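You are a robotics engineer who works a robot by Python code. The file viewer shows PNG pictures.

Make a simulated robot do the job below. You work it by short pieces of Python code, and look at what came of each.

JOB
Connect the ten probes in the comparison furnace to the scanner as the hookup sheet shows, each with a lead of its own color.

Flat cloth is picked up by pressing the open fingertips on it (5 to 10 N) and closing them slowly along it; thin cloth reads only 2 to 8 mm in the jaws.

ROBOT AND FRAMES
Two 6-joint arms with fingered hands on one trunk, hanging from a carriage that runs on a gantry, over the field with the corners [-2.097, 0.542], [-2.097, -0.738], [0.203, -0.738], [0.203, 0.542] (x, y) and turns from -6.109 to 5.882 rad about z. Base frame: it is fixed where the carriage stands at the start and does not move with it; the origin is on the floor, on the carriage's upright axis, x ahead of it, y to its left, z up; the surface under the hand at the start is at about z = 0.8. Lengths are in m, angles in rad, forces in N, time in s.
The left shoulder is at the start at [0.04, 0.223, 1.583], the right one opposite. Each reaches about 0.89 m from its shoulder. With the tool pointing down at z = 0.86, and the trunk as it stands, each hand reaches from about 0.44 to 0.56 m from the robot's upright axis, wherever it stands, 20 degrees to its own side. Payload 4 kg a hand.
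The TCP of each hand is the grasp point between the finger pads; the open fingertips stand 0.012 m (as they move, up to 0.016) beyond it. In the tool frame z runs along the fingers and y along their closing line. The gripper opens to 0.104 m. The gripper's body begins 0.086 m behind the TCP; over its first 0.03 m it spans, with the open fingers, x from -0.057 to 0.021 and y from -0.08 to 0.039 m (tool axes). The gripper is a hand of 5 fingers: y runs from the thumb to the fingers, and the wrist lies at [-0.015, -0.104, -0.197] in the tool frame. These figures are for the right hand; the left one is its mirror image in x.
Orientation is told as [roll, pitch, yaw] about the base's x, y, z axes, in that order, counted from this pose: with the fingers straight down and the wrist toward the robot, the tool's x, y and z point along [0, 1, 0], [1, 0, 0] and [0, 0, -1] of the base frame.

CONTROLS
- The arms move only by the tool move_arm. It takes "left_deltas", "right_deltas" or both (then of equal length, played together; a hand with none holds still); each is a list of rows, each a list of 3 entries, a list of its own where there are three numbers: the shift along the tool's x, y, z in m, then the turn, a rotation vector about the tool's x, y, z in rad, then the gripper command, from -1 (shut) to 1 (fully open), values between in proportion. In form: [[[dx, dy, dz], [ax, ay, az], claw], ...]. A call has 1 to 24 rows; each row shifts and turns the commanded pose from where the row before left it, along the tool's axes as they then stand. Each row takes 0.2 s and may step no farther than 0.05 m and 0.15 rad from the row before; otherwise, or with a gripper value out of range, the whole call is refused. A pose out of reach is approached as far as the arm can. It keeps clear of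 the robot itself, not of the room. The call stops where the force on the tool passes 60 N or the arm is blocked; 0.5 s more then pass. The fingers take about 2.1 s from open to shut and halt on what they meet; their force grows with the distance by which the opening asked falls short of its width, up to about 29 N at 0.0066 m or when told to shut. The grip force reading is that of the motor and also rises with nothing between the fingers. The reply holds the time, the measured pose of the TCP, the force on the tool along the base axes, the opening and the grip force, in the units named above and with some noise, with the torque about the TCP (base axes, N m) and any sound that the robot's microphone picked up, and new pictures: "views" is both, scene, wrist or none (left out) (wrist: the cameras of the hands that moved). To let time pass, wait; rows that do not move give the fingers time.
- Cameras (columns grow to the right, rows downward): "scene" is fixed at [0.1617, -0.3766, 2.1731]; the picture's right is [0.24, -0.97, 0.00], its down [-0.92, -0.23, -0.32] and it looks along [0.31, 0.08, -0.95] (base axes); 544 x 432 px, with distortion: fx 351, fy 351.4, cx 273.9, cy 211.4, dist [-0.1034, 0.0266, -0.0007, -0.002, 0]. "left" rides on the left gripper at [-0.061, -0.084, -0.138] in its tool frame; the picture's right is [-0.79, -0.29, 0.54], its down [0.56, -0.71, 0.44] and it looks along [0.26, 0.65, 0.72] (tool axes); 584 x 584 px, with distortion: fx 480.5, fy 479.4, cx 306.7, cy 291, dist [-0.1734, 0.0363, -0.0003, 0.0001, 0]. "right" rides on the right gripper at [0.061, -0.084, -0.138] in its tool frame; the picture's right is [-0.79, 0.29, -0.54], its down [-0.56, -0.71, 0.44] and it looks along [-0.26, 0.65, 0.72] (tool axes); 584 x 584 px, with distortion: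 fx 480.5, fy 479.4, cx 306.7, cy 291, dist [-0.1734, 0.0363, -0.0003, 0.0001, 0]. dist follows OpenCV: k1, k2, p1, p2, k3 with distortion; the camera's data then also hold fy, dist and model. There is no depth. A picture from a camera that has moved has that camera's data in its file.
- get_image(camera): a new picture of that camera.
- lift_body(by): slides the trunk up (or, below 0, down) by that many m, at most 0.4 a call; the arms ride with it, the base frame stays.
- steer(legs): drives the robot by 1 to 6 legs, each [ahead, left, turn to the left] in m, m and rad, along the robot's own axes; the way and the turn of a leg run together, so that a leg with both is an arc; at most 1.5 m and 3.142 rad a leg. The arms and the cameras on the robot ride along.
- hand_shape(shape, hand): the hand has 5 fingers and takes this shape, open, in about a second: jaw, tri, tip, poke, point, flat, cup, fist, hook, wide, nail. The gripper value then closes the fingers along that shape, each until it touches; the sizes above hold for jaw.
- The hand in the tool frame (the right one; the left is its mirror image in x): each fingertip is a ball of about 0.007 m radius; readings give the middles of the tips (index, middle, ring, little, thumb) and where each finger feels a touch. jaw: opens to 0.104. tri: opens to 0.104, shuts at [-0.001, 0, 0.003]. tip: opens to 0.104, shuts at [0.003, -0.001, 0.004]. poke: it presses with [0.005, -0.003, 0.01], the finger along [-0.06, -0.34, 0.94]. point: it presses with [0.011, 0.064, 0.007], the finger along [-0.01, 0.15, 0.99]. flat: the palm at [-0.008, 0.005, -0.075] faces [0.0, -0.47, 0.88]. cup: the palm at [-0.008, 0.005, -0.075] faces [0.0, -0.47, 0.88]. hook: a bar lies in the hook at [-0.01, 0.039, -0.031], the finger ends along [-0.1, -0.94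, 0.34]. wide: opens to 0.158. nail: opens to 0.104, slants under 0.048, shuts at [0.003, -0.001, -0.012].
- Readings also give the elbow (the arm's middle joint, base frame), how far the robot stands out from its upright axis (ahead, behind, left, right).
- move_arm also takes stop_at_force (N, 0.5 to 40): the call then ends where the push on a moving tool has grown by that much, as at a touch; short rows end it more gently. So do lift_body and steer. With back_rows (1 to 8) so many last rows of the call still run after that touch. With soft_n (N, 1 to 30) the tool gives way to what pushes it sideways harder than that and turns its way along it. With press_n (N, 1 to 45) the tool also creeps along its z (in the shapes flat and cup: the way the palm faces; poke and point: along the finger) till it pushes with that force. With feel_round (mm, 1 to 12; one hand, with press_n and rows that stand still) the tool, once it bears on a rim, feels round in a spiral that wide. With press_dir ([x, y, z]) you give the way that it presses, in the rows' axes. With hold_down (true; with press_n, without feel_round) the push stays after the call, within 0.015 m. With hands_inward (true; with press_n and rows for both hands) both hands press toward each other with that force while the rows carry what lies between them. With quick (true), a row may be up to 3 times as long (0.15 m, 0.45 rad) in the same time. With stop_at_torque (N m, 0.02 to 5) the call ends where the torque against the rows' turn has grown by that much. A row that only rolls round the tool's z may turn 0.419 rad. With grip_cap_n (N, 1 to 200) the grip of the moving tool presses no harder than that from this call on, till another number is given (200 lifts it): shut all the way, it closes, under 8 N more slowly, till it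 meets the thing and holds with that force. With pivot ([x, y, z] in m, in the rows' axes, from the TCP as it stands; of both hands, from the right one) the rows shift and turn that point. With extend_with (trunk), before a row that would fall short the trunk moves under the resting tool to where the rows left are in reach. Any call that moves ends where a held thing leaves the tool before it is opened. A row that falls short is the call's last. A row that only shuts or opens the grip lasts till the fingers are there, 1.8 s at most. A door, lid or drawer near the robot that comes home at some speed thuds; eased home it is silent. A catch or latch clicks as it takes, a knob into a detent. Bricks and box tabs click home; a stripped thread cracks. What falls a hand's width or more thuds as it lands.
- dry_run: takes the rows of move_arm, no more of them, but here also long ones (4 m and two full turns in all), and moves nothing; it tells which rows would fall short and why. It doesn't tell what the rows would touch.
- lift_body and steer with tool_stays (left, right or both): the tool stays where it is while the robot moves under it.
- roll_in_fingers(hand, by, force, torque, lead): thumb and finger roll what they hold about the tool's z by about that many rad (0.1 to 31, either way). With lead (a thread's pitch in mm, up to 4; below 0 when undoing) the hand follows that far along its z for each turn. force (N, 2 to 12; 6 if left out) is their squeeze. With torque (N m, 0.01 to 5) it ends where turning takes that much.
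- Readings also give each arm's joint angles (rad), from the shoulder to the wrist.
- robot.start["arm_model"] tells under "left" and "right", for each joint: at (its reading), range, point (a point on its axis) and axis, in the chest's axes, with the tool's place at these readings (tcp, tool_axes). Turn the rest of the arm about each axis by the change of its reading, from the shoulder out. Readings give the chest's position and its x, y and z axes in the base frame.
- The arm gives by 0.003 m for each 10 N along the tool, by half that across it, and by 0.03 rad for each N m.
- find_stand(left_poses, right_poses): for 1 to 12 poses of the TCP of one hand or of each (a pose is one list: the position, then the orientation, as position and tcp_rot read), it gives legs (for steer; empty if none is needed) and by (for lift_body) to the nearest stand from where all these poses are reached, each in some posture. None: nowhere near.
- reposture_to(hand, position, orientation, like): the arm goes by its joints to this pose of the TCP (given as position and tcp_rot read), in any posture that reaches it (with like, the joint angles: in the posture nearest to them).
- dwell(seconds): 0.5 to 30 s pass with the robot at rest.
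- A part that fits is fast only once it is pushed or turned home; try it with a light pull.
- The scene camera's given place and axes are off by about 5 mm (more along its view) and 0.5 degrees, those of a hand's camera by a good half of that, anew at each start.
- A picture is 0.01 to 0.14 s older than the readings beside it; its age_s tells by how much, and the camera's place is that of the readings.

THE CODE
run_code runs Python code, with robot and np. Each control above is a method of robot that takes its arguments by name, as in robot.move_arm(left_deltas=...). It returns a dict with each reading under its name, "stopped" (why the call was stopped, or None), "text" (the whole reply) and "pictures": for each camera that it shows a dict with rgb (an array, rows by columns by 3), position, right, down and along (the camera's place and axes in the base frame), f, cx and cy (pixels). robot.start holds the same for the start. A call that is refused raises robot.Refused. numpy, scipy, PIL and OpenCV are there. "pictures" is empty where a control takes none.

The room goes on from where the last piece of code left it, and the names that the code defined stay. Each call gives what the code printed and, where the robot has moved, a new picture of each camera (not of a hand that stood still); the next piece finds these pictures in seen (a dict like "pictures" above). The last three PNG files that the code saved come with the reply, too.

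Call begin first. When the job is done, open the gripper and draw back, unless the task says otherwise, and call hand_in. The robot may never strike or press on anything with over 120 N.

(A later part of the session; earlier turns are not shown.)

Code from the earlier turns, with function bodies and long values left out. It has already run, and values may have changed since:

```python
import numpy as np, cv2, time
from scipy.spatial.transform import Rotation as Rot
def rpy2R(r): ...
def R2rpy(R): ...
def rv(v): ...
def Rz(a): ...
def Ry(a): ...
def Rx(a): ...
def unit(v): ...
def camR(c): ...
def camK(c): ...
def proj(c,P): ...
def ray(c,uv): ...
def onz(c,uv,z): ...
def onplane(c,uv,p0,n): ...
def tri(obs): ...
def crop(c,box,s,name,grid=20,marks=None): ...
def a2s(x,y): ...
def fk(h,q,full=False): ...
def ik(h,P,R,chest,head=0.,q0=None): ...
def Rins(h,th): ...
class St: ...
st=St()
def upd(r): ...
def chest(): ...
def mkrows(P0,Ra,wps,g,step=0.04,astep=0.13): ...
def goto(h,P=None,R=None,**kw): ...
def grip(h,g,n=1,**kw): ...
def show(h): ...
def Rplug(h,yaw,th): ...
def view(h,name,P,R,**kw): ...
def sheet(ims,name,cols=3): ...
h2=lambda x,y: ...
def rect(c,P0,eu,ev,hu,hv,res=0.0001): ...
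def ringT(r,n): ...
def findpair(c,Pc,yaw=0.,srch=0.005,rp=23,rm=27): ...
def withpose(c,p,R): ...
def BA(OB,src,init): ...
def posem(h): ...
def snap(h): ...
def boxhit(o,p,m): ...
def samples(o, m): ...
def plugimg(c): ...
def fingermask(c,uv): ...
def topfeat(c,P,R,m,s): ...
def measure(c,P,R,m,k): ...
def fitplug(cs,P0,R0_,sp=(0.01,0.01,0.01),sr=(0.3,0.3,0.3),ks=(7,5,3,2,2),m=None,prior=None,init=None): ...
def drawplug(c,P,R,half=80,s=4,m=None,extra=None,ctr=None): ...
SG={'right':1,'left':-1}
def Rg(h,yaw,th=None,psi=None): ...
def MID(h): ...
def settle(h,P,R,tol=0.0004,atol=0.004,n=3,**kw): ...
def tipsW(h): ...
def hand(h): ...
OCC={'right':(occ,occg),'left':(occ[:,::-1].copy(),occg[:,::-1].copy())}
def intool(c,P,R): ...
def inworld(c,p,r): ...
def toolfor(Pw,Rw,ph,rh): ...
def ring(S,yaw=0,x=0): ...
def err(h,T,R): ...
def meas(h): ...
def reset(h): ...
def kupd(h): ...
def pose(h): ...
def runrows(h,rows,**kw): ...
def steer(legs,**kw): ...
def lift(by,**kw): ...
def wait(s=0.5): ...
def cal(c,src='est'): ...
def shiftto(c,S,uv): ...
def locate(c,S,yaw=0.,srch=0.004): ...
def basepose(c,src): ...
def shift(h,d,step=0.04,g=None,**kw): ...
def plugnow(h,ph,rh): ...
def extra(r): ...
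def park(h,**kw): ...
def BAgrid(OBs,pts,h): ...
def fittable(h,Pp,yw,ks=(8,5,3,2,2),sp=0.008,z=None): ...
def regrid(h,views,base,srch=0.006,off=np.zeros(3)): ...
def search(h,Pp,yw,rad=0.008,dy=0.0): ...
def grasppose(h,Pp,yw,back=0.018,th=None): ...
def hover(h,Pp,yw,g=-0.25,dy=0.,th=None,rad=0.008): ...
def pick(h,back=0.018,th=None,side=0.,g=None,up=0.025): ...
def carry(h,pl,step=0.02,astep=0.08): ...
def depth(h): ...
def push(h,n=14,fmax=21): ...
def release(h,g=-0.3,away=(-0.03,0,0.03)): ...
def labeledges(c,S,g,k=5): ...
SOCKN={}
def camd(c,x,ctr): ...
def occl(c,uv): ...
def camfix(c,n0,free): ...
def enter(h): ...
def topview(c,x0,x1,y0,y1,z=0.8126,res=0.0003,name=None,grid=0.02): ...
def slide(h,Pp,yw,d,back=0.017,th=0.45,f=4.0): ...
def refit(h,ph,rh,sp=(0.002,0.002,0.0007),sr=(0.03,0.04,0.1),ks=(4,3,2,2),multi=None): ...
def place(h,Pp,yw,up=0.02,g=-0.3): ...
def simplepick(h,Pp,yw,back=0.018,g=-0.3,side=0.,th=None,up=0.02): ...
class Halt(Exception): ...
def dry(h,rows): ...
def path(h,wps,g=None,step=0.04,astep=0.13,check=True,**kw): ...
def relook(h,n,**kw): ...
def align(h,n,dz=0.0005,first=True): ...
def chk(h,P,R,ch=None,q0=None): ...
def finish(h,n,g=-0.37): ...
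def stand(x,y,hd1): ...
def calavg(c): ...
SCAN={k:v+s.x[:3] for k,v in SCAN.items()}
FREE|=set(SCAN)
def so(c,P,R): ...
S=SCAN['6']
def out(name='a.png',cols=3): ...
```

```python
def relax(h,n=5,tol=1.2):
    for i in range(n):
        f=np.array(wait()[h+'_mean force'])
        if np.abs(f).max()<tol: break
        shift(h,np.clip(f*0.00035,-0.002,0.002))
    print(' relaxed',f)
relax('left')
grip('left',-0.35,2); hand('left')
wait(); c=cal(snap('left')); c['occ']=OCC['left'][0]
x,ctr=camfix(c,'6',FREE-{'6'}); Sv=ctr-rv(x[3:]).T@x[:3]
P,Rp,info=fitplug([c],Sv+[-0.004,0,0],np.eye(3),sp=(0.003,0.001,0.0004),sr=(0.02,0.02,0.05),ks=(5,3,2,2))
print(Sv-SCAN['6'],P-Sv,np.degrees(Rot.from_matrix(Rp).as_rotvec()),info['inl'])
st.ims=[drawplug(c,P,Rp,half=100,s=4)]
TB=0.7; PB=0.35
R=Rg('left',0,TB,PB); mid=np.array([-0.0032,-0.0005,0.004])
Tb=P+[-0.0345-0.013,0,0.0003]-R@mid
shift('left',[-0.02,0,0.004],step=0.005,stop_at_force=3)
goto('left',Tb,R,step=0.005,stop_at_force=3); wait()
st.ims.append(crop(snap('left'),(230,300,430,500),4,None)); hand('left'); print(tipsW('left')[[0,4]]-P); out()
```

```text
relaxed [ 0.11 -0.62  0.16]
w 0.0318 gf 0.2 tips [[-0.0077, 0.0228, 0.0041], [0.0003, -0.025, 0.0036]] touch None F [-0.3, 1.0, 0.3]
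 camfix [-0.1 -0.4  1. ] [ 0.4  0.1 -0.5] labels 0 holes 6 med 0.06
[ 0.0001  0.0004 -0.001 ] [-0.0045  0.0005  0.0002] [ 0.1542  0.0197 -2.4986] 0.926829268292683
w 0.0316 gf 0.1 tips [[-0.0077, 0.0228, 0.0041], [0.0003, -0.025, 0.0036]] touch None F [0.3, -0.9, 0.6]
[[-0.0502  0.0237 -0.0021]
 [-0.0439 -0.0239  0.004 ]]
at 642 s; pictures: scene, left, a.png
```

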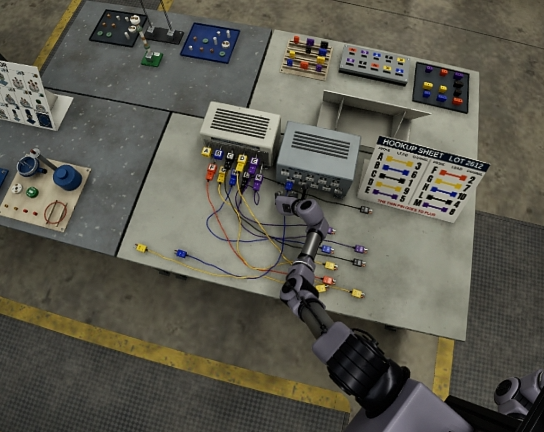

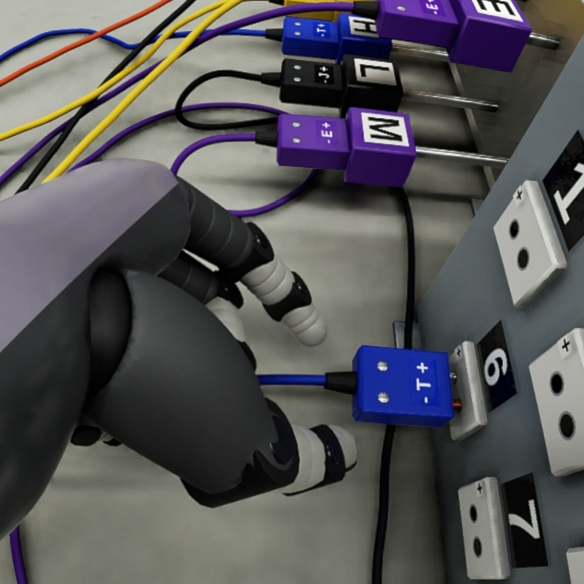

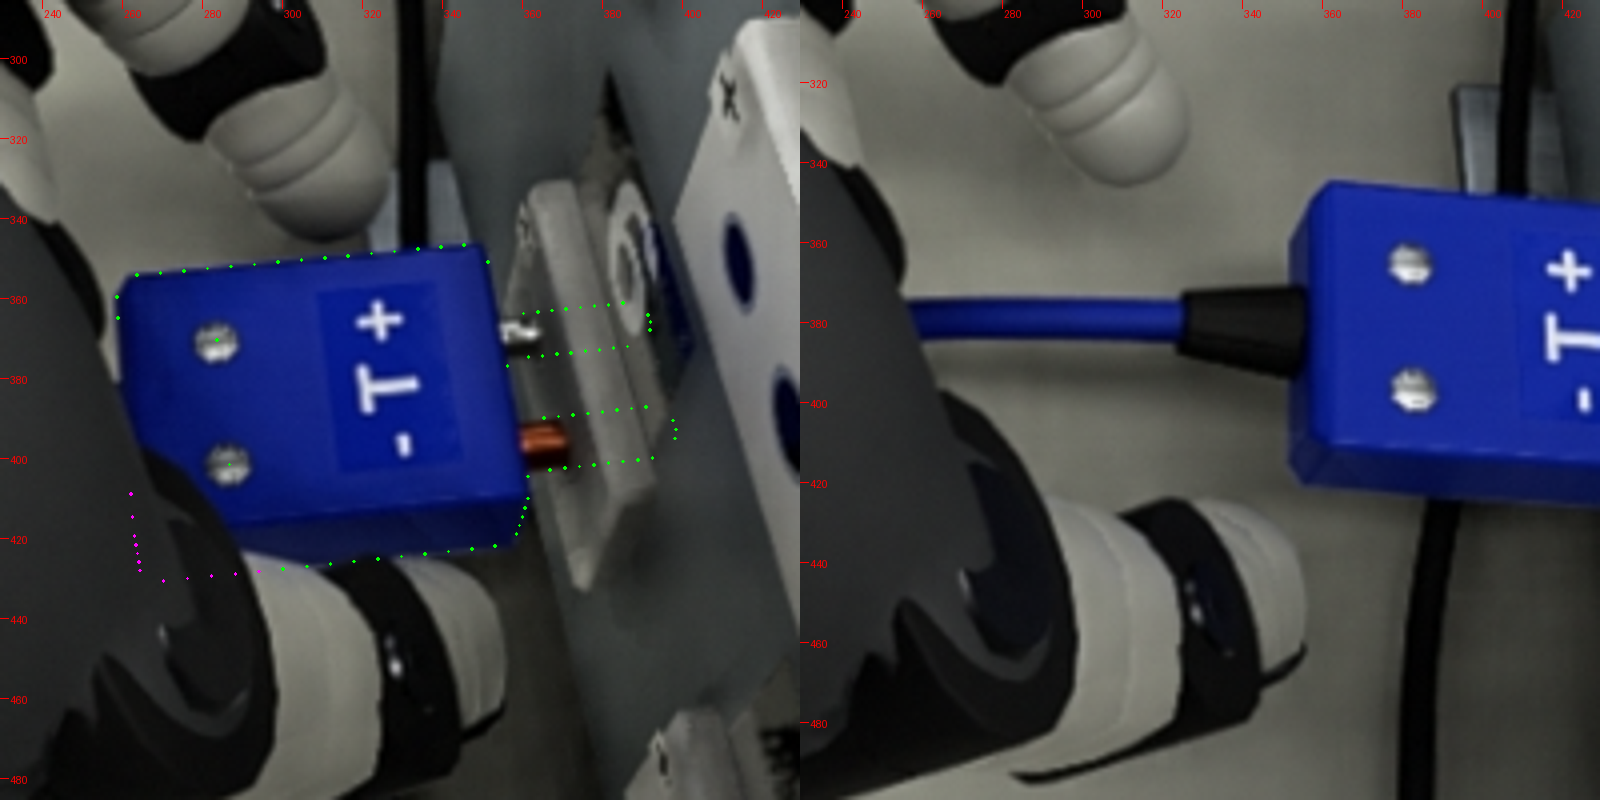

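```python
grip('left',-0.86,2); hand('left'); print(tipsW('left')[[0,4]]-Sv,wait()['left_mean force'])
st.ims=[crop(snap('left'),(230,300,430,500),3,None)]
def backpush(h,n=12,fmax=30):
    for i in range(n):
        f=np.array(st.r.get(h+'_mean force',st.r[h+'_ft_force'])); lat=np.clip(f[1:]*0.0002,-0.0006,0.0006)*(np.abs(f[1:])>0.8)
        r=shift(h,[0.002,lat[0],lat[1]],step=0.0011,stop_at_force=14); w=wait(); f=w[h+'_mean force']
        sn=any('snap' in str(x.get('heard','')) for x in (r,w))
        print('  ',((tipsW(h)[[0,4]]-st.S)*1000).round(1).tolist(),f,st.r[h+'_grip_width'],'SNAP' if sn else '')
        if sn or f[0]<-fmax: break
    return sn
st.S=Sv
sn=backpush('left',n=9,fmax=26)
st.ims.append(crop(snap('left'),(230,300,430,500),3,None)); hand('left'); out()
```

```text
w 0.0084 gf 0.1 tips [[-0.006, 0.0108, 0.0046], [0.0, -0.0131, 0.0029]] touch None F [-0.4, -0.1, -0.9]
[[-0.0525  0.0124 -0.0007]
 [-0.0517 -0.0121  0.0022]] [-0.19, 0.46, -0.02]
   [[-50.6, 11.3, 0.4], [-49.5, -12.3, 2.2]] [0.03, -0.11, 0.37] 0.0079 
   [[-48.5, 10.9, 0.6], [-47.4, -12.6, 2.4]] [-0.42, 0.51, -0.19] 0.0078 
   [[-46.3, 10.7, 0.7], [-45.2, -12.8, 2.5]] [-1.36, 0.09, -0.12] 0.0079 
   [[-44.6, 10.6, 0.6], [-45.1, -11.4, 1.3]] [-3.19, 0.15, 0.56] 0.0064 
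   [[-46.1, 9.8, -0.5], [-46.0, -12.3, 0.9]] [-5.92, -0.51, 1.28] 0.0077 
   [[-44.7, 9.7, -0.1], [-44.6, -12.4, 1.2]] [-8.57, -0.72, 0.87] 0.0078 
   [[-42.6, 10.1, -1.0], [-42.4, -12.4, 1.1]] [-10.72, -1.09, 1.1] 0.0061 
   [[-42.6, 11.1, 0.1], [-41.0, -12.4, 1.3]] [-12.61, -2.08, 1.88] 0.009 
heard snap
   [[-40.0, 10.3, -0.2], [-39.5, -12.4, 1.5]] [-13.35, -1.62, 2.16] 0.0035 SNAP
w 0.0035 gf 0.0 tips [[-0.0063, 0.0103, 0.0047], [0.0, -0.0116, 0.0038]] touch [[-0.0105, 0.0074, 0.0071], None, None, None, [-0.0049, -0.0129, 0.0072]] F [-12.5, -1.9, 1.9]
at 656 s; pictures: scene, left, a.png
```

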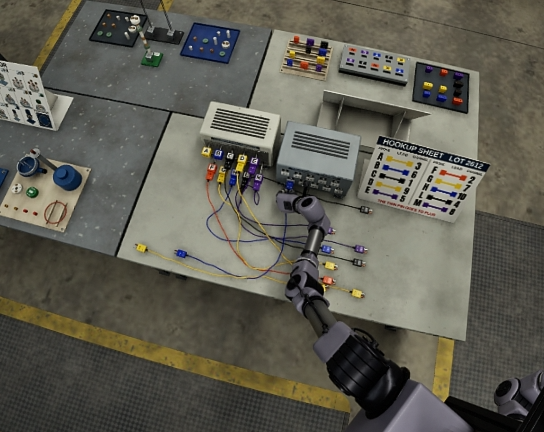

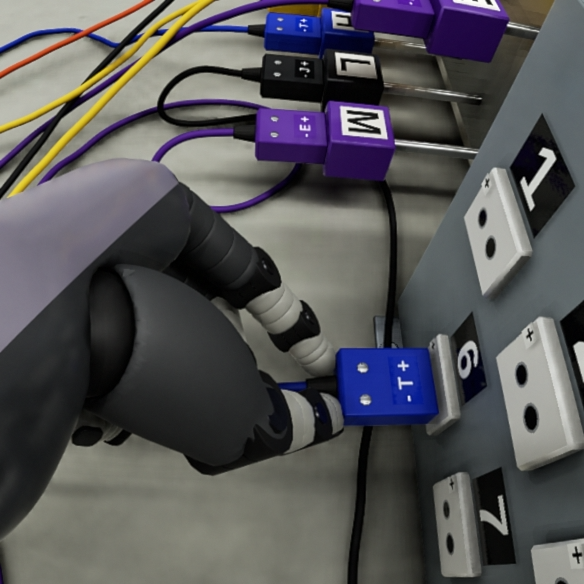

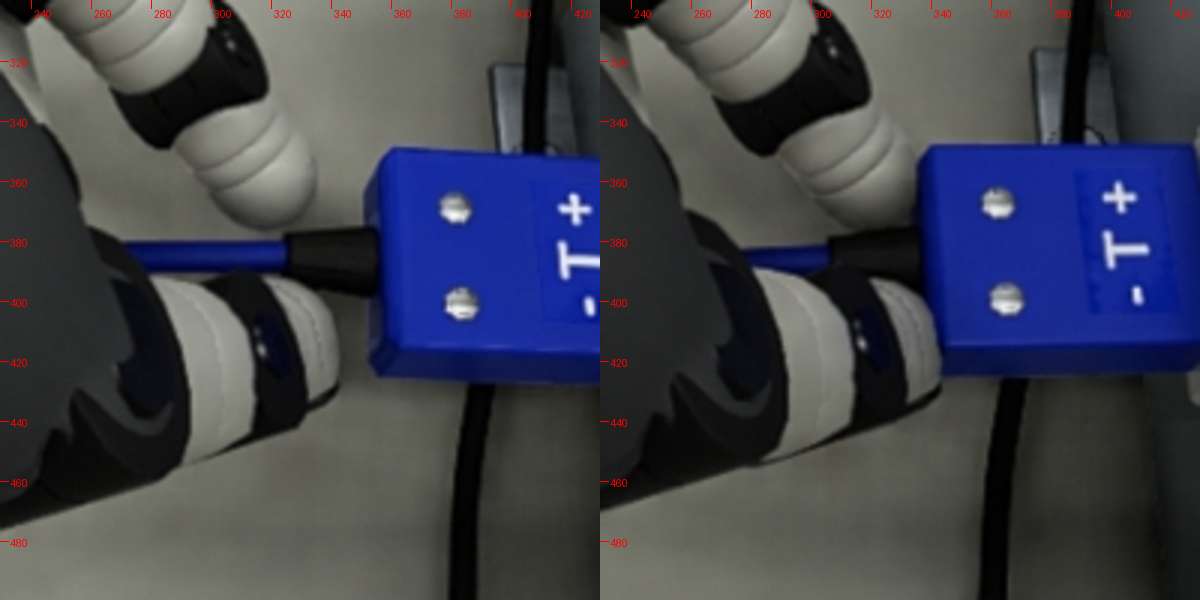

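```python
def backrelease(h):
    shift(h,[-0.012,0,0],step=0.003); grip(h,-0.45,2); hand(h)
    shift(h,[-0.002,0,0.02],step=0.005,stop_at_force=4)
    if not st.r['stopped']: shift(h,[-0.01,0,0.03],step=0.015)
    c=snap(h); u,v=proj(cal(c),st.S); st.ims.append(crop(c,(u-100,v-100,u+100,v+100),3,None))
def fallback(h,n):
    for i in range(6):
        f=np.array(wait()[h+'_mean force'])
        if np.abs(f).max()<1.8: break
        shift(h,np.clip(f*np.array([0.0005,0.0003,0.0003]),-0.004,0.004))
    grip(h,-0.37,2); wait(); hand(h)
    c=cal(snap(h)); c['occ']=OCC[h][0]
    P,Rp,info=fitplug([c],st.S+[-0.004,0,0],np.eye(3),sp=(0.003,0.001,0.0004),sr=(0.02,0.02,0.05),ks=(5,3,2,2))
    print(' rests at',((P-st.S)*1000).round(1),np.degrees(Rot.from_matrix(Rp).as_rotvec()).round(1),info['inl'])
    st.ims.append(drawplug(c,P,Rp,half=100,s=3))
    if info['inl']<0.5 or (P-st.S)[0]<-0.009: print('check'); return False
    R=Rg(h,0,0.7,0.35); mid=np.array([0.0032*SG[h],-0.0005,0.004])
    Tb=np.array([P[0]-0.0345-0.012,st.S[1],st.S[2]])-R@mid
    shift(h,[-0.02,0,0.004],step=0.005,stop_at_force=3)
    goto(h,Tb,R,step=0.005,stop_at_force=3); grip(h,-0.87,2); wait()
    sn=backpush(h,n=11,fmax=26); st.ims.append(crop(snap(h),(230,300,430,500),3,None))
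    if sn: backrelease(h)
    return sn
def finish(h,n,g=-0.37):
    ok=push(h,fmax=15.8)
    if ok: release(h,g=g)
    else: ok=fallback(h,n)
    if ok: FREE.discard(n); print('DONE',n)
    return ok
def align(h,n,dz=0.0004,first=True):
    S=(SOCKN if n in SOCKN else SCAN)[n]
    if first:
        st.ph0,st.rh0=st.ph.copy(),st.rh.copy()
        carry(h,[(S+[-0.032,0,0.0],0)],step=0.01); wait()
        c,P,Rp,S=relook(h,n)
        carry(h,[(S+[-0.021,0,dz],0)],step=0.01)
    for i in range(5):
        wait()
        c,P,Rp,S=relook(h,n); w=Rot.from_matrix(Rp).as_rotvec()
        tip=P+Rp@np.array([0.014,0,0]); d=S+[0,0,dz]-tip; print('   tip to hole',(d*1000).round(1),np.degrees(w).round(1))
        st.S=S
        if np.hypot(d[1],d[2])<0.0006 and abs(w[2])<0.02: break
        if i==4: break
        if abs(w[2])>=0.02: carry(h,[(S+[-0.021,0,dz],0)],step=0.01)
        else: shift(h,[0,0.8*d[1],0.8*d[2]])
    st.ims.append(drawplug(c,P,Rp,half=100,s=3,extra=ring(S),ctr=P+[0.005,0,0]))
    st.gap=S[0]-P[0]
backrelease('left'); FREE.discard('6')
goto('left',[0.6,-0.38,0.95],Rg('left',-0.5))
stand(0.04,-0.733,-0.33)
goto('left',[0.5,-0.5,0.91],Rg('left',-1.4))
sc=hover('left',[0.444,-0.547],-1.6,dy=0.15,g=-0.3)
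c=cal(snap('left')); st.ims.append(crop(c,(0,0,584,584),600/584,None))
out(cols=3)
```

```text
w 0.0279 gf 0.0 tips [[-0.008, 0.0196, 0.0038], [-0.0003, -0.0215, 0.003]] touch None F [-0.2, 0.4, 0.3]
stand [ 0.0394 -0.7339  1.4004] -0.329 []
 search [ 0.4409 -0.5434  0.8063] -1.607 score 92 inl 0.94 2
at 668 s; pictures: scene, right, left, a.png
```

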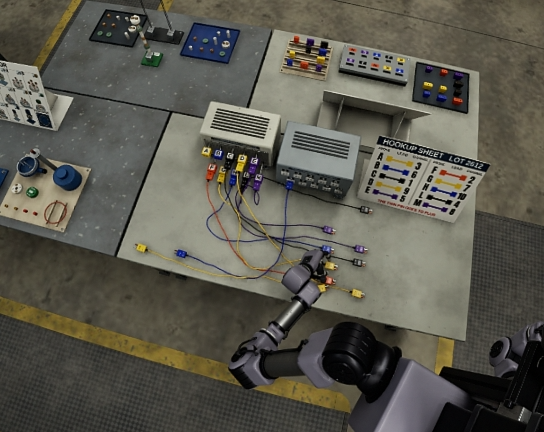

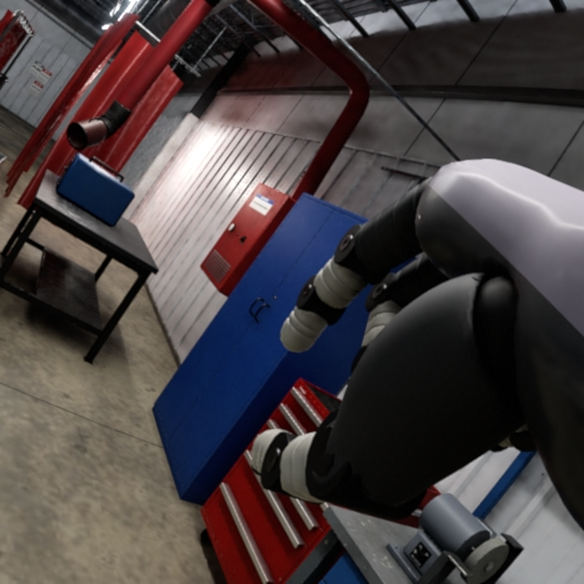

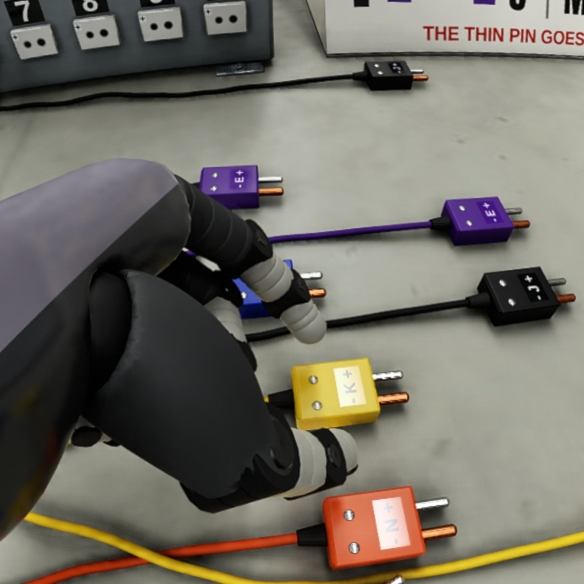

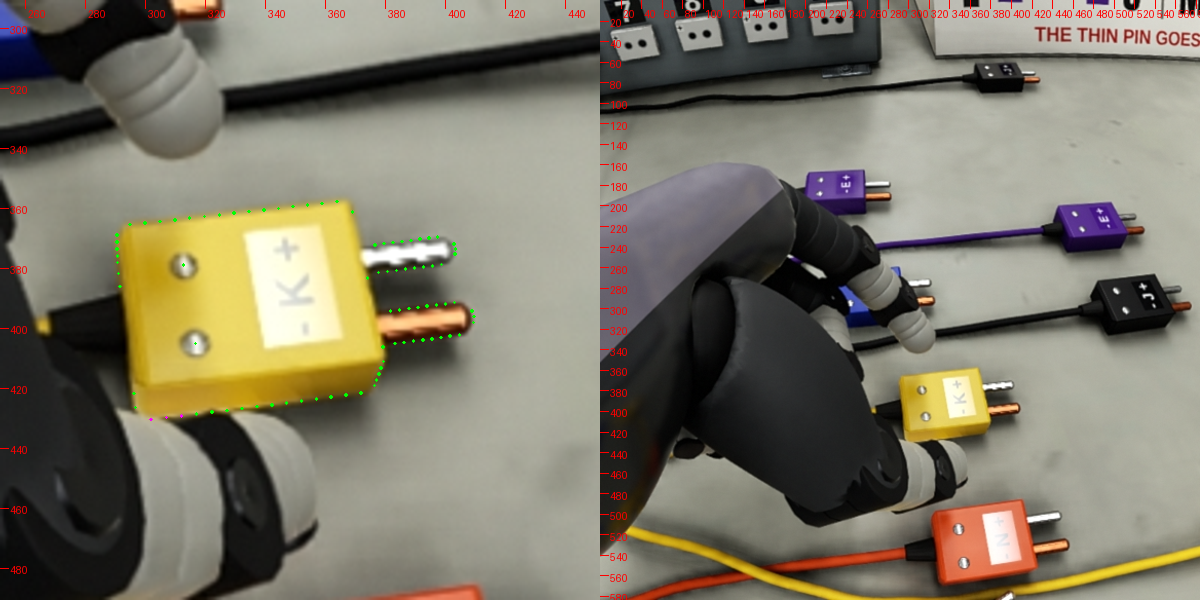

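```python
def scn(name='c.png'): crop(snap('scene'),(120,150,400,330),5,name)
S=SCAN['7']
if pick('left',back=0.019,up=0.03) and st.inl>0.7:
    carry('left',[([0.47,-0.53,0.90],-1.4),([0.56,-0.45,0.92],-0.7),(S+[-0.08,-0.02,0.04],-0.15)]); print(wait()['left_mean force'])
    align('left','7')
    if enter('left') and finish('left','7'): goto('left',[0.6,-0.5,0.97],Rg('left',-0.6))
out(); scn()
```

```text
table fit [ 0.4411 -0.544   0.8063] [ 0.     0.    -1.606] inl 0.98 64 2
STOPPED: stopped in row 7 (left hand): the force on the tool changed by as much as was asked; the commanded pose now lies on the row's line, as far along as the tool got
 tips z [0.8094 0.8109] [[-0.0035, 0.0254, 0.0109], None, None, None, None]
 tcp z 0.8104 free z 0.8076
 inhand d [-1.2 -0.6  0.1] [ 0.6  0.5 -4.6] inl 0.93 56
w 0.02 gf 13.5 tips [[-0.0067, 0.0158, 0.0041], [-0.0016, -0.018, 0.0022]] touch [[-0.0055, 0.0122, 0.0041], None, None, None, [-0.0013, -0.0123, 0.0023]] F [0.1, -0.4, -0.1]
 inhand d [1.2 1.8 0.2] [ 0.1 -0.5  4.9] inl 0.98 66
[-0.5, 0.07, -0.1]
 inhand [-0.3 -0.4  0.1] [ 0.   0.1 -0.6] inl 0.86 49 camfix [ 0.2 -0.2  1.3] [ 0.1 -0.  -0. ] labels 0 holes 10 med 0.06
 inhand [-0.3 -0.3  0. ] [-0.   0.  -0.5] inl 0.85 39 camfix [0.4 0.1 1.6] [0.2 0.  0. ] labels 0 holes 10 med 0.11
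   tip to hole [ 7.2 -0.5 -0.3] [ 0.1 -0.   0.2]
 inhand d [-1.  -0.6  0. ] [ 0.3  1.2 -2.6] inl 0.75 52
 entered [-9.3  0.7  0.8] [-1.78, 0.07, 0.23] seen [-10.3   0.2   0.8]
   [-8.3  2.9  0.9] [-3.43, 0.12, -0.18] 29.2 
   [-7.5  2.1  1.4] [-4.99, 0.45, 0.31] 28.9 
   [-4.7  0.5  1.2] [-7.0, -1.35, 0.57] 29.2 
   [-4.1  1.   1.5] [-7.58, -0.99, 0.77] 29.7 
   [-3.3  1.7  0.5] [-11.36, -2.06, 2.86] 29.4 
   [-2.8  1.8  0.7] [-13.48, -2.54, 3.75] 29.1 
   [-0.8  1.8  0.9] [-13.55, -1.54, 3.97] 28.5 
   [-0.6  2.1  1. ] [-16.68, -0.51, 4.13] 28.6 
w 0.0346 gf 0.1 tips [[-0.0077, 0.023, 0.0038], [0.0005, -0.0238, 0.0031]] touch None F [-0.2, -0.1, -0.1]
 rests at [-4.1  1.6  0.6] [ 0.4  1.  -2.5] 0.7358490566037735
   [[-49.6, 10.5, -0.6], [-49.8, -8.3, 0.8]] [-1.56, 0.59, 0.07] 0.0034 
   [[-46.3, 9.9, -0.7], [-48.1, -8.5, 0.8]] [-1.4, 0.41, 0.28] 0.0034 
   [[-46.4, 10.6, -2.1], [-46.4, -8.8, 0.5]] [-2.67, 0.69, 0.1] 0.0034 
   [[-44.8, 10.5, -2.5], [-45.4, -9.6, -0.7]] [-4.32, -0.27, 0.4] 0.0034 
   [[-45.7, 10.0, -3.6], [-46.3, -10.2, -1.9]] [-5.67, 0.26, 0.58] 0.0034 
   [[-44.5, 10.3, -3.8], [-45.0, -9.9, -2.0]] [-8.38, -0.73, 0.8] 0.0034 
   [[-43.1, 10.3, -4.0], [-43.7, -9.9, -2.2]] [-12.23, -0.93, 1.69] 0.0035 
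   [[-44.1, 9.6, -3.9], [-45.4, -9.7, -3.2]] [-12.86, -0.76, 0.97] 0.0036 
   [[-42.9, 9.4, -4.1], [-45.0, -10.1, -2.4]] [-15.87, -0.43, 2.11] 0.004 
   [[-41.6, 9.3, -3.8], [-43.7, -10.1, -2.1]] [-19.41, -0.58, 1.8] 0.0041 
   [[-43.1, 11.3, -5.0], [-45.9, -8.1, -3.0]] [-22.94, -1.1, 3.34] 0.0039
at 725 s; pictures: scene, left, a.png, c.png
```

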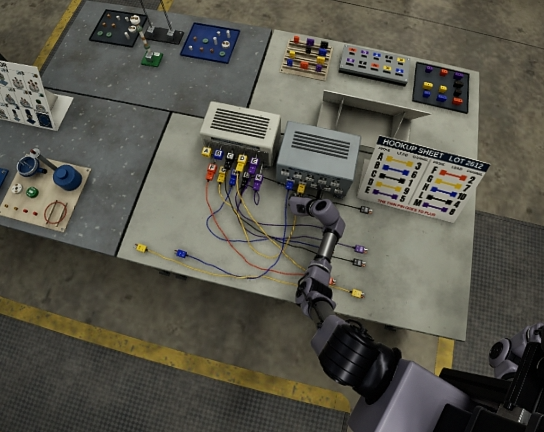

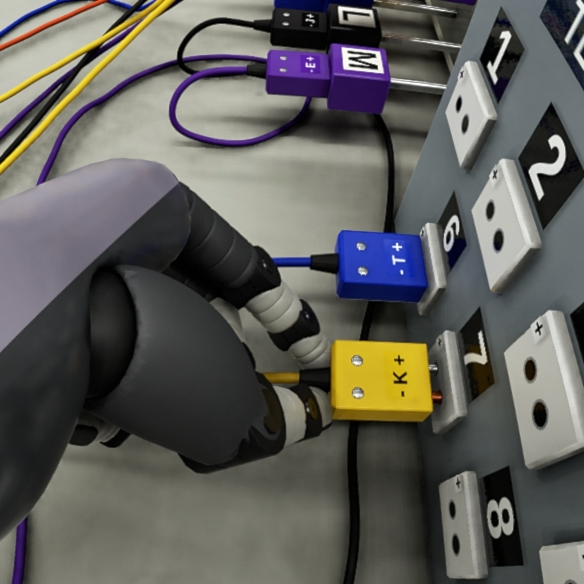

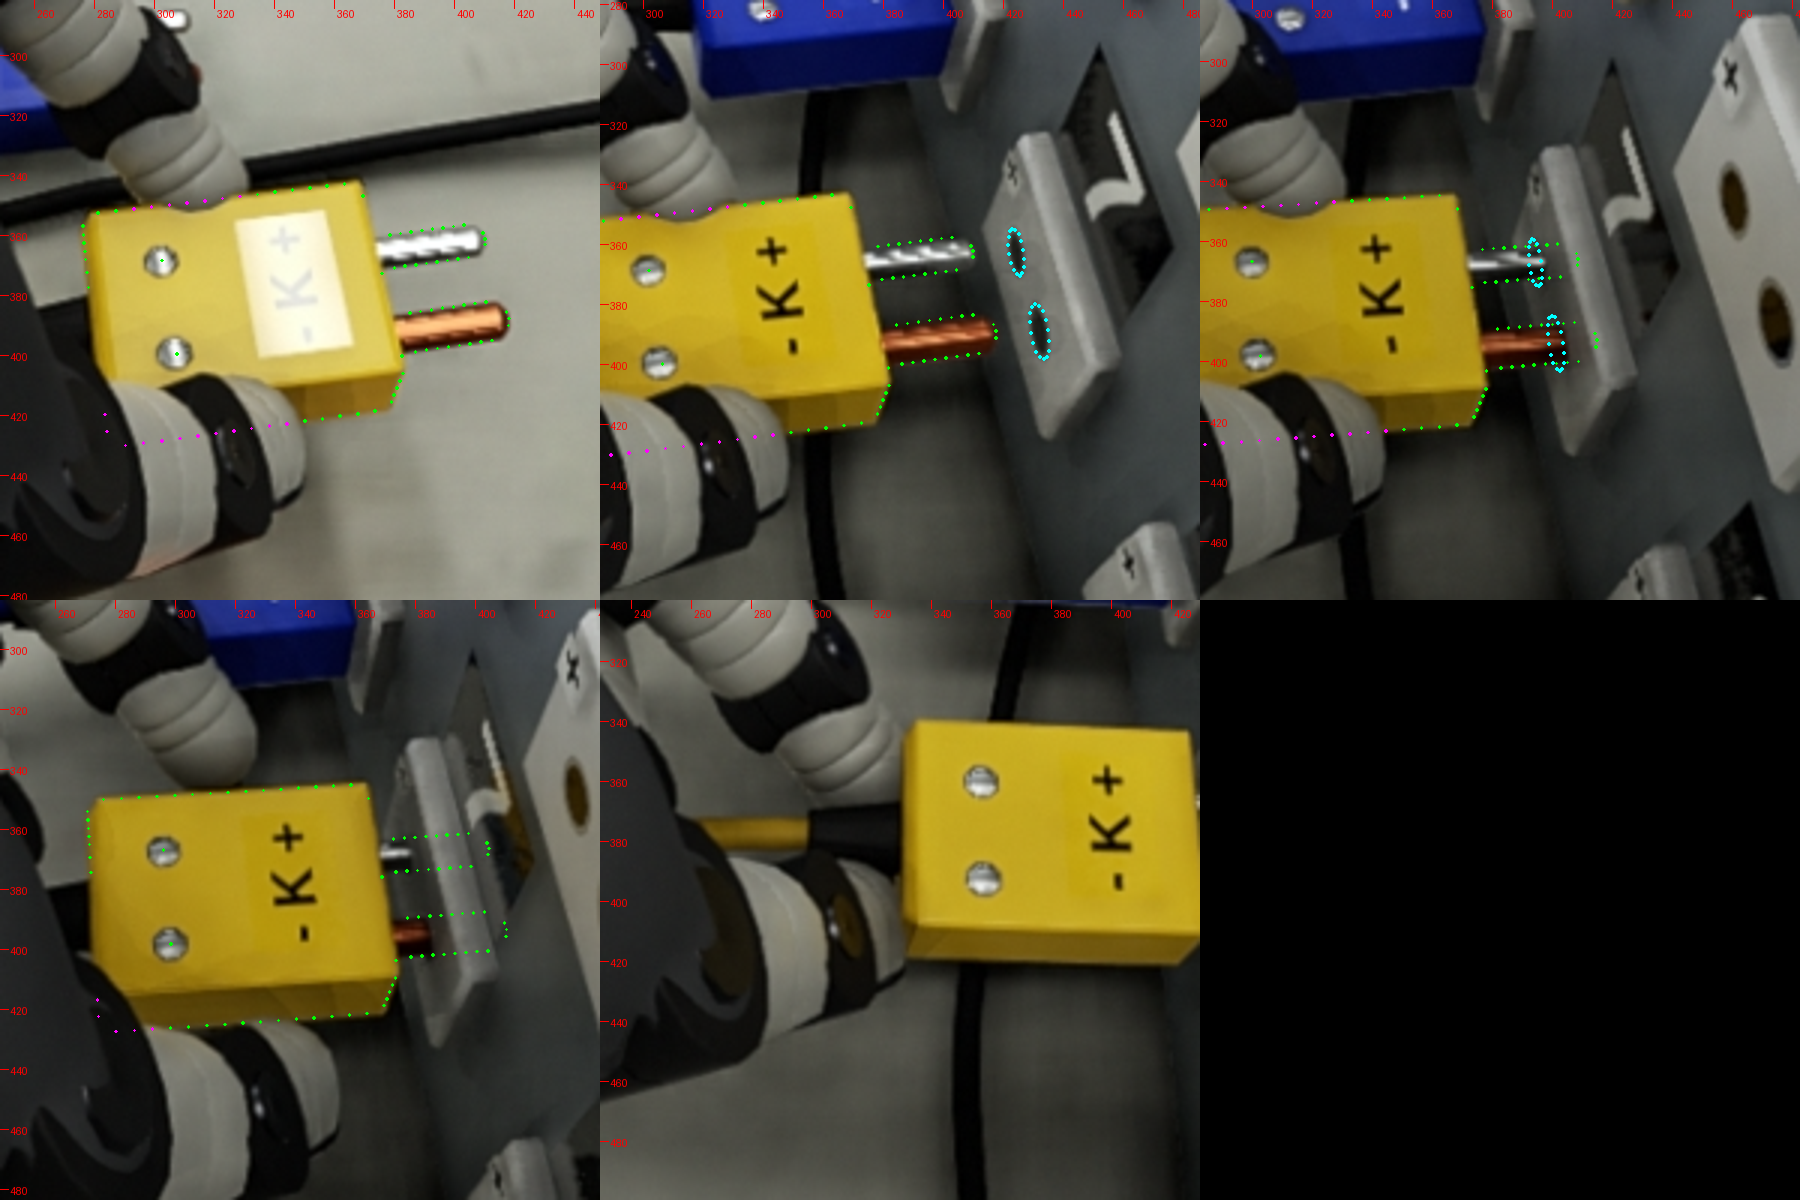

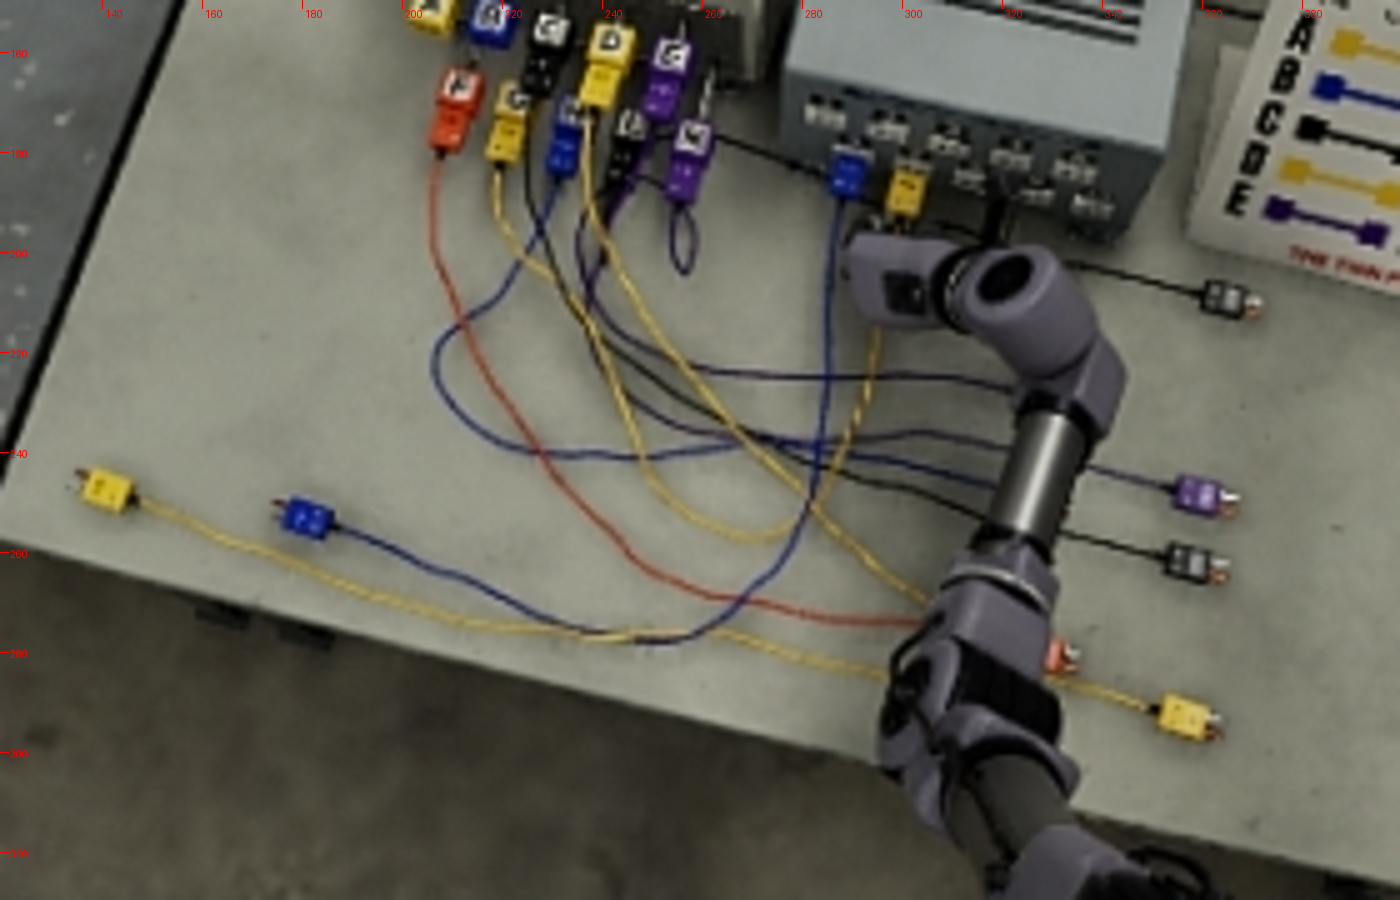

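```python
shift('left',[-0.018,0,0],step=0.003); print(wait()['left_mean force']); hand('left')
grip('left',-0.6,2); wait()
def plugrest(h,n,ks=(5,3,2,2)):
    c=cal(snap(h)); c['occ']=OCC[h][0].copy(); c['occ']=np.maximum(c['occ'],OCC[h][1])
    x,ctr=camfix(c,n,FREE-{n}); Sv=ctr-rv(x[3:]).T@x[:3]
    P,Rp,info=fitplug([c],Sv+[-0.004,0,0],np.eye(3),sp=(0.003,0.001,0.0004),sr=(0.02,0.02,0.05),ks=ks)
    print(' rests at',((P-Sv)*1000).round(1),np.degrees(Rot.from_matrix(Rp).as_rotvec()).round(1),round(info['inl'],2),'Sv',((Sv-ctr)*1000).round(1))
    st.S=Sv; return c,P,Rp
c,P,Rp=plugrest('left','7')
print(((tipsW('left')[[0,4]]-st.S)*1000).round(1))
st.ims=[drawplug(c,P,Rp,half=100,s=4,extra=tipsW('left')[[0,4]])]; out()
```

```text
[0.44, 0.92, -0.65]
w 0.0035 gf 0.4 tips [[-0.0051, 0.01, 0.005], [-0.0005, -0.0085, 0.0027]] touch [[-0.0048, 0.0037, 0.0043], None, None, None, [-0.0039, -0.0015, 0.003]] F [1.0, 0.6, -1.0]
 camfix [-0.6 -0.9  0.6] [ 0.1 -0.   0. ] labels 0 holes 8 med 0.05
 rests at [-4.2 -0.2  0.3] [-0.3 -0.8 -0.1] 0.63 Sv [ 0.6  0.9 -0.6]
[[-49.8  14.9  -1.6]
 [-46.2 -19.8   2.8]]
at 729 s; pictures: scene, left, a.png
```

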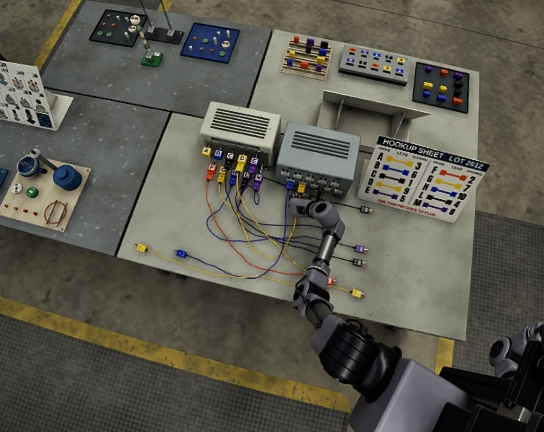

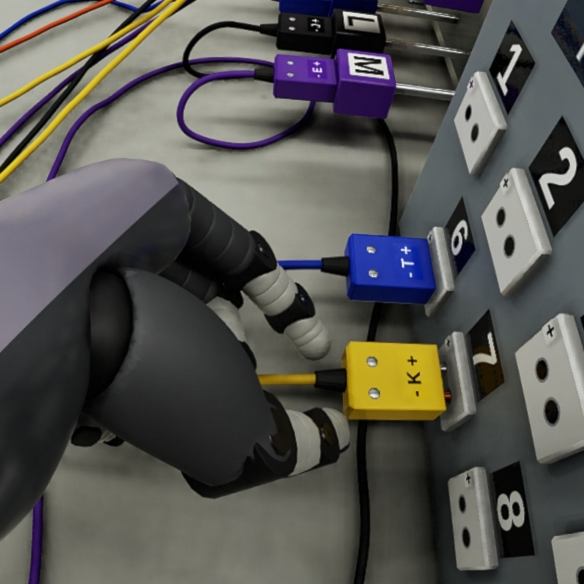

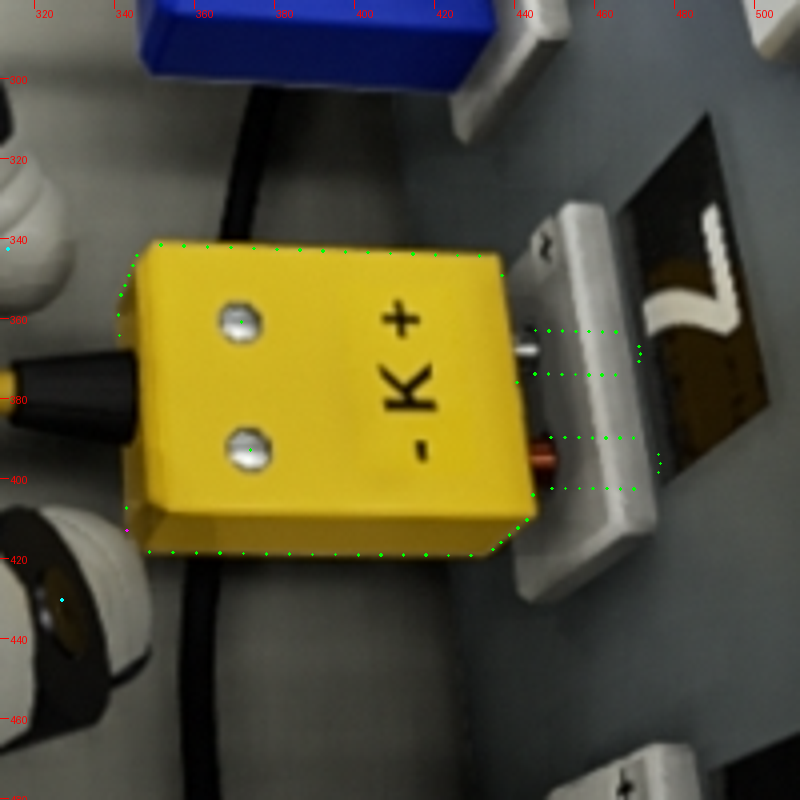

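```python
def backtry(h,xb,zt=0.0015,yt=0.,fmax=24,g=-0.84):
    R=Rg(h,0,0.7,0.35); mid=np.array([0.003*SG[h],-0.0008,0.004])
    Tb=np.array([xb-0.0345-0.012,st.S[1]+yt,st.S[2]+zt])-R@mid
    goto(h,Tb,R,step=0.005,stop_at_force=3); grip(h,g,2); wait(); hand(h)
    print(((tipsW(h)[[0,4]]-st.S)*1000).round(1))
    st.ims.append(crop(snap(h),(230,300,430,500),3,None))
    sn=backpush(h,n=13,fmax=fmax); st.ims.append(crop(snap(h),(260,300,460,500),3,None)); hand(h)
    return sn
sn=backtry('left',P[0])
if sn: backrelease('left'); FREE.discard('7')
out()
```

```text
w 0.0072 gf 0.8 tips [[-0.006, 0.0063, 0.0033], [-0.0001, -0.0079, 0.0022]] touch [[-0.0035, 0.0022, 0.0059], None, None, None, [-0.0022, -0.0028, 0.0066]] F [-0.4, -0.3, 1.0]
[[-51.1   7.2   2.2]
 [-52.4  -8.1   2.6]]
   [[-49.7, 8.7, 0.8], [-50.0, -10.2, 2.0]] [-0.63, 0.4, 0.42] 0.0046 
   [[-47.9, 8.8, 0.8], [-48.2, -10.1, 2.0]] [-1.01, 0.05, 0.59] 0.0043 
   [[-46.3, 9.0, 0.7], [-46.7, -9.6, 1.9]] [-3.03, -0.68, 0.54] 0.0044 
   [[-44.2, 9.9, 1.1], [-46.3, -11.0, 1.4]] [-5.12, -0.83, 0.87] 0.004 
   [[-45.5, 10.0, 0.7], [-47.5, -10.9, 1.0]] [-7.31, -0.75, 1.72] 0.004 
   [[-45.5, 10.8, 0.3], [-46.1, -11.7, 0.3]] [-8.88, -0.03, 0.88] 0.004 
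   [[-44.3, 11.0, 0.3], [-44.8, -11.5, 0.3]] [-10.91, -0.9, 2.34] 0.004 
   [[-43.0, 10.9, 1.0], [-43.5, -11.6, 1.0]] [-14.03, -1.19, 1.5] 0.0042 
   [[-44.4, 11.7, 1.1], [-44.8, -10.8, 1.1]] [-17.91, -1.39, 3.02] 0.0042 
   [[-43.0, 11.2, 1.7], [-44.6, -9.3, 1.3]] [-19.94, -0.88, 3.65] 0.0042 
   [[-41.8, 11.2, 2.2], [-42.8, -9.7, 1.3]] [-23.3, -1.23, 3.94] 0.0042 
   [[-43.0, 11.7, 1.6], [-44.0, -9.1, 0.9]] [-27.19, -1.48, 5.31] 0.0042 
w 0.0042 gf 0.7 tips [[-0.0053, 0.0102, 0.0036], [0.0032, -0.0089, 0.0035]] touch [[-0.009, 0.0083, 0.0082], None, None, None, [0.0001, -0.0122, 0.0079]] F [-26.7, -1.9, 5.8]
at 747 s; pictures: scene, right, left, a.png
```

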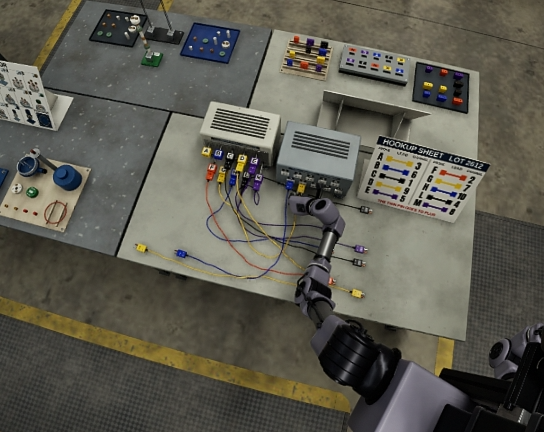

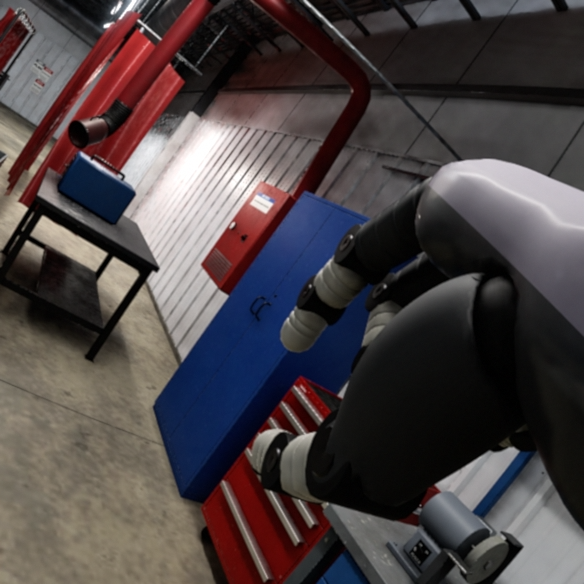

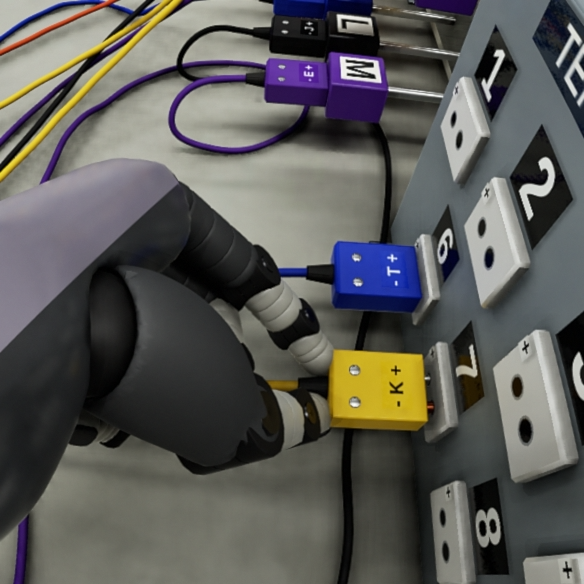

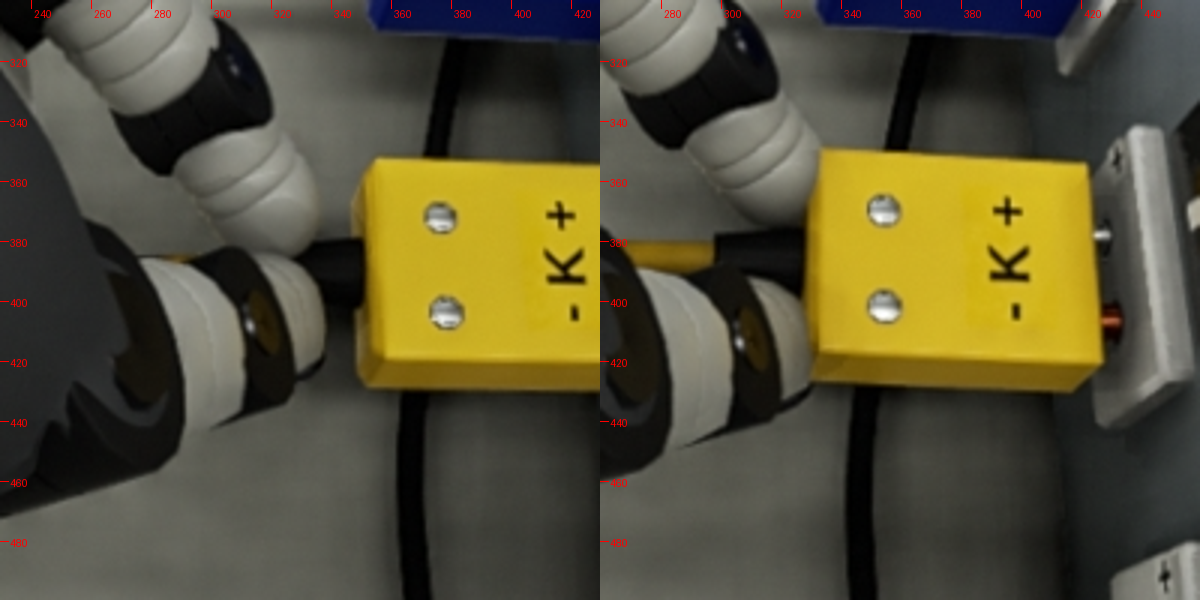

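```python
def wrench(h,n=3):
    Fs=[];Ts=[]; sn=False
    for i in range(n):
        w=wait(); Fs.append(w[h+'_mean force']); Ts.append(w[h+'_ft_torque']); sn|='snap' in str(w.get('heard',''))
    F=np.mean(Fs,0); T=np.mean(Ts,0); P,_=meas(h)
    return F,T+np.cross(P-(st.S+[0.005,0,0]),F),T,sn
sn=False
for i in range(10):
    F,M,T,s2=wrench('left'); sn|=s2
    print(F.round(1),M.round(3),T.round(3),sn)
    if sn: break
    dy=np.clip(-M[2]/0.045*0.0003,-0.001,0.001); dz=np.clip(M[1]/0.045*0.0003,-0.001,0.001)
    r=shift('left',[np.clip((F[0]+24)*0.0003,-0.001,0.001),dy,dz]); sn|='snap' in str(r.get('heard',''))
st.ims.append(crop(snap('left'),(260,300,460,500),3,None)); hand('left'); out()
```

```text
[-27.2  -1.7   5.8] [-0.041  0.193  0.178] [-0.05  -0.003  0.08 ] False
heard snap
[-18.2  -0.6   1.8] [-0.038  0.003  0.101] [-0.04   0.003  0.08 ] True
w 0.0041 gf 0.7 tips [[-0.0063, 0.0107, 0.0058], [0.0032, -0.0089, 0.0035]] touch [[-0.0087, 0.011, 0.009], None, None, None, [-0.0013, -0.0106, 0.0076]] F [-17.2, -0.3, 1.3]
at 750 s; pictures: scene, left, a.png
```

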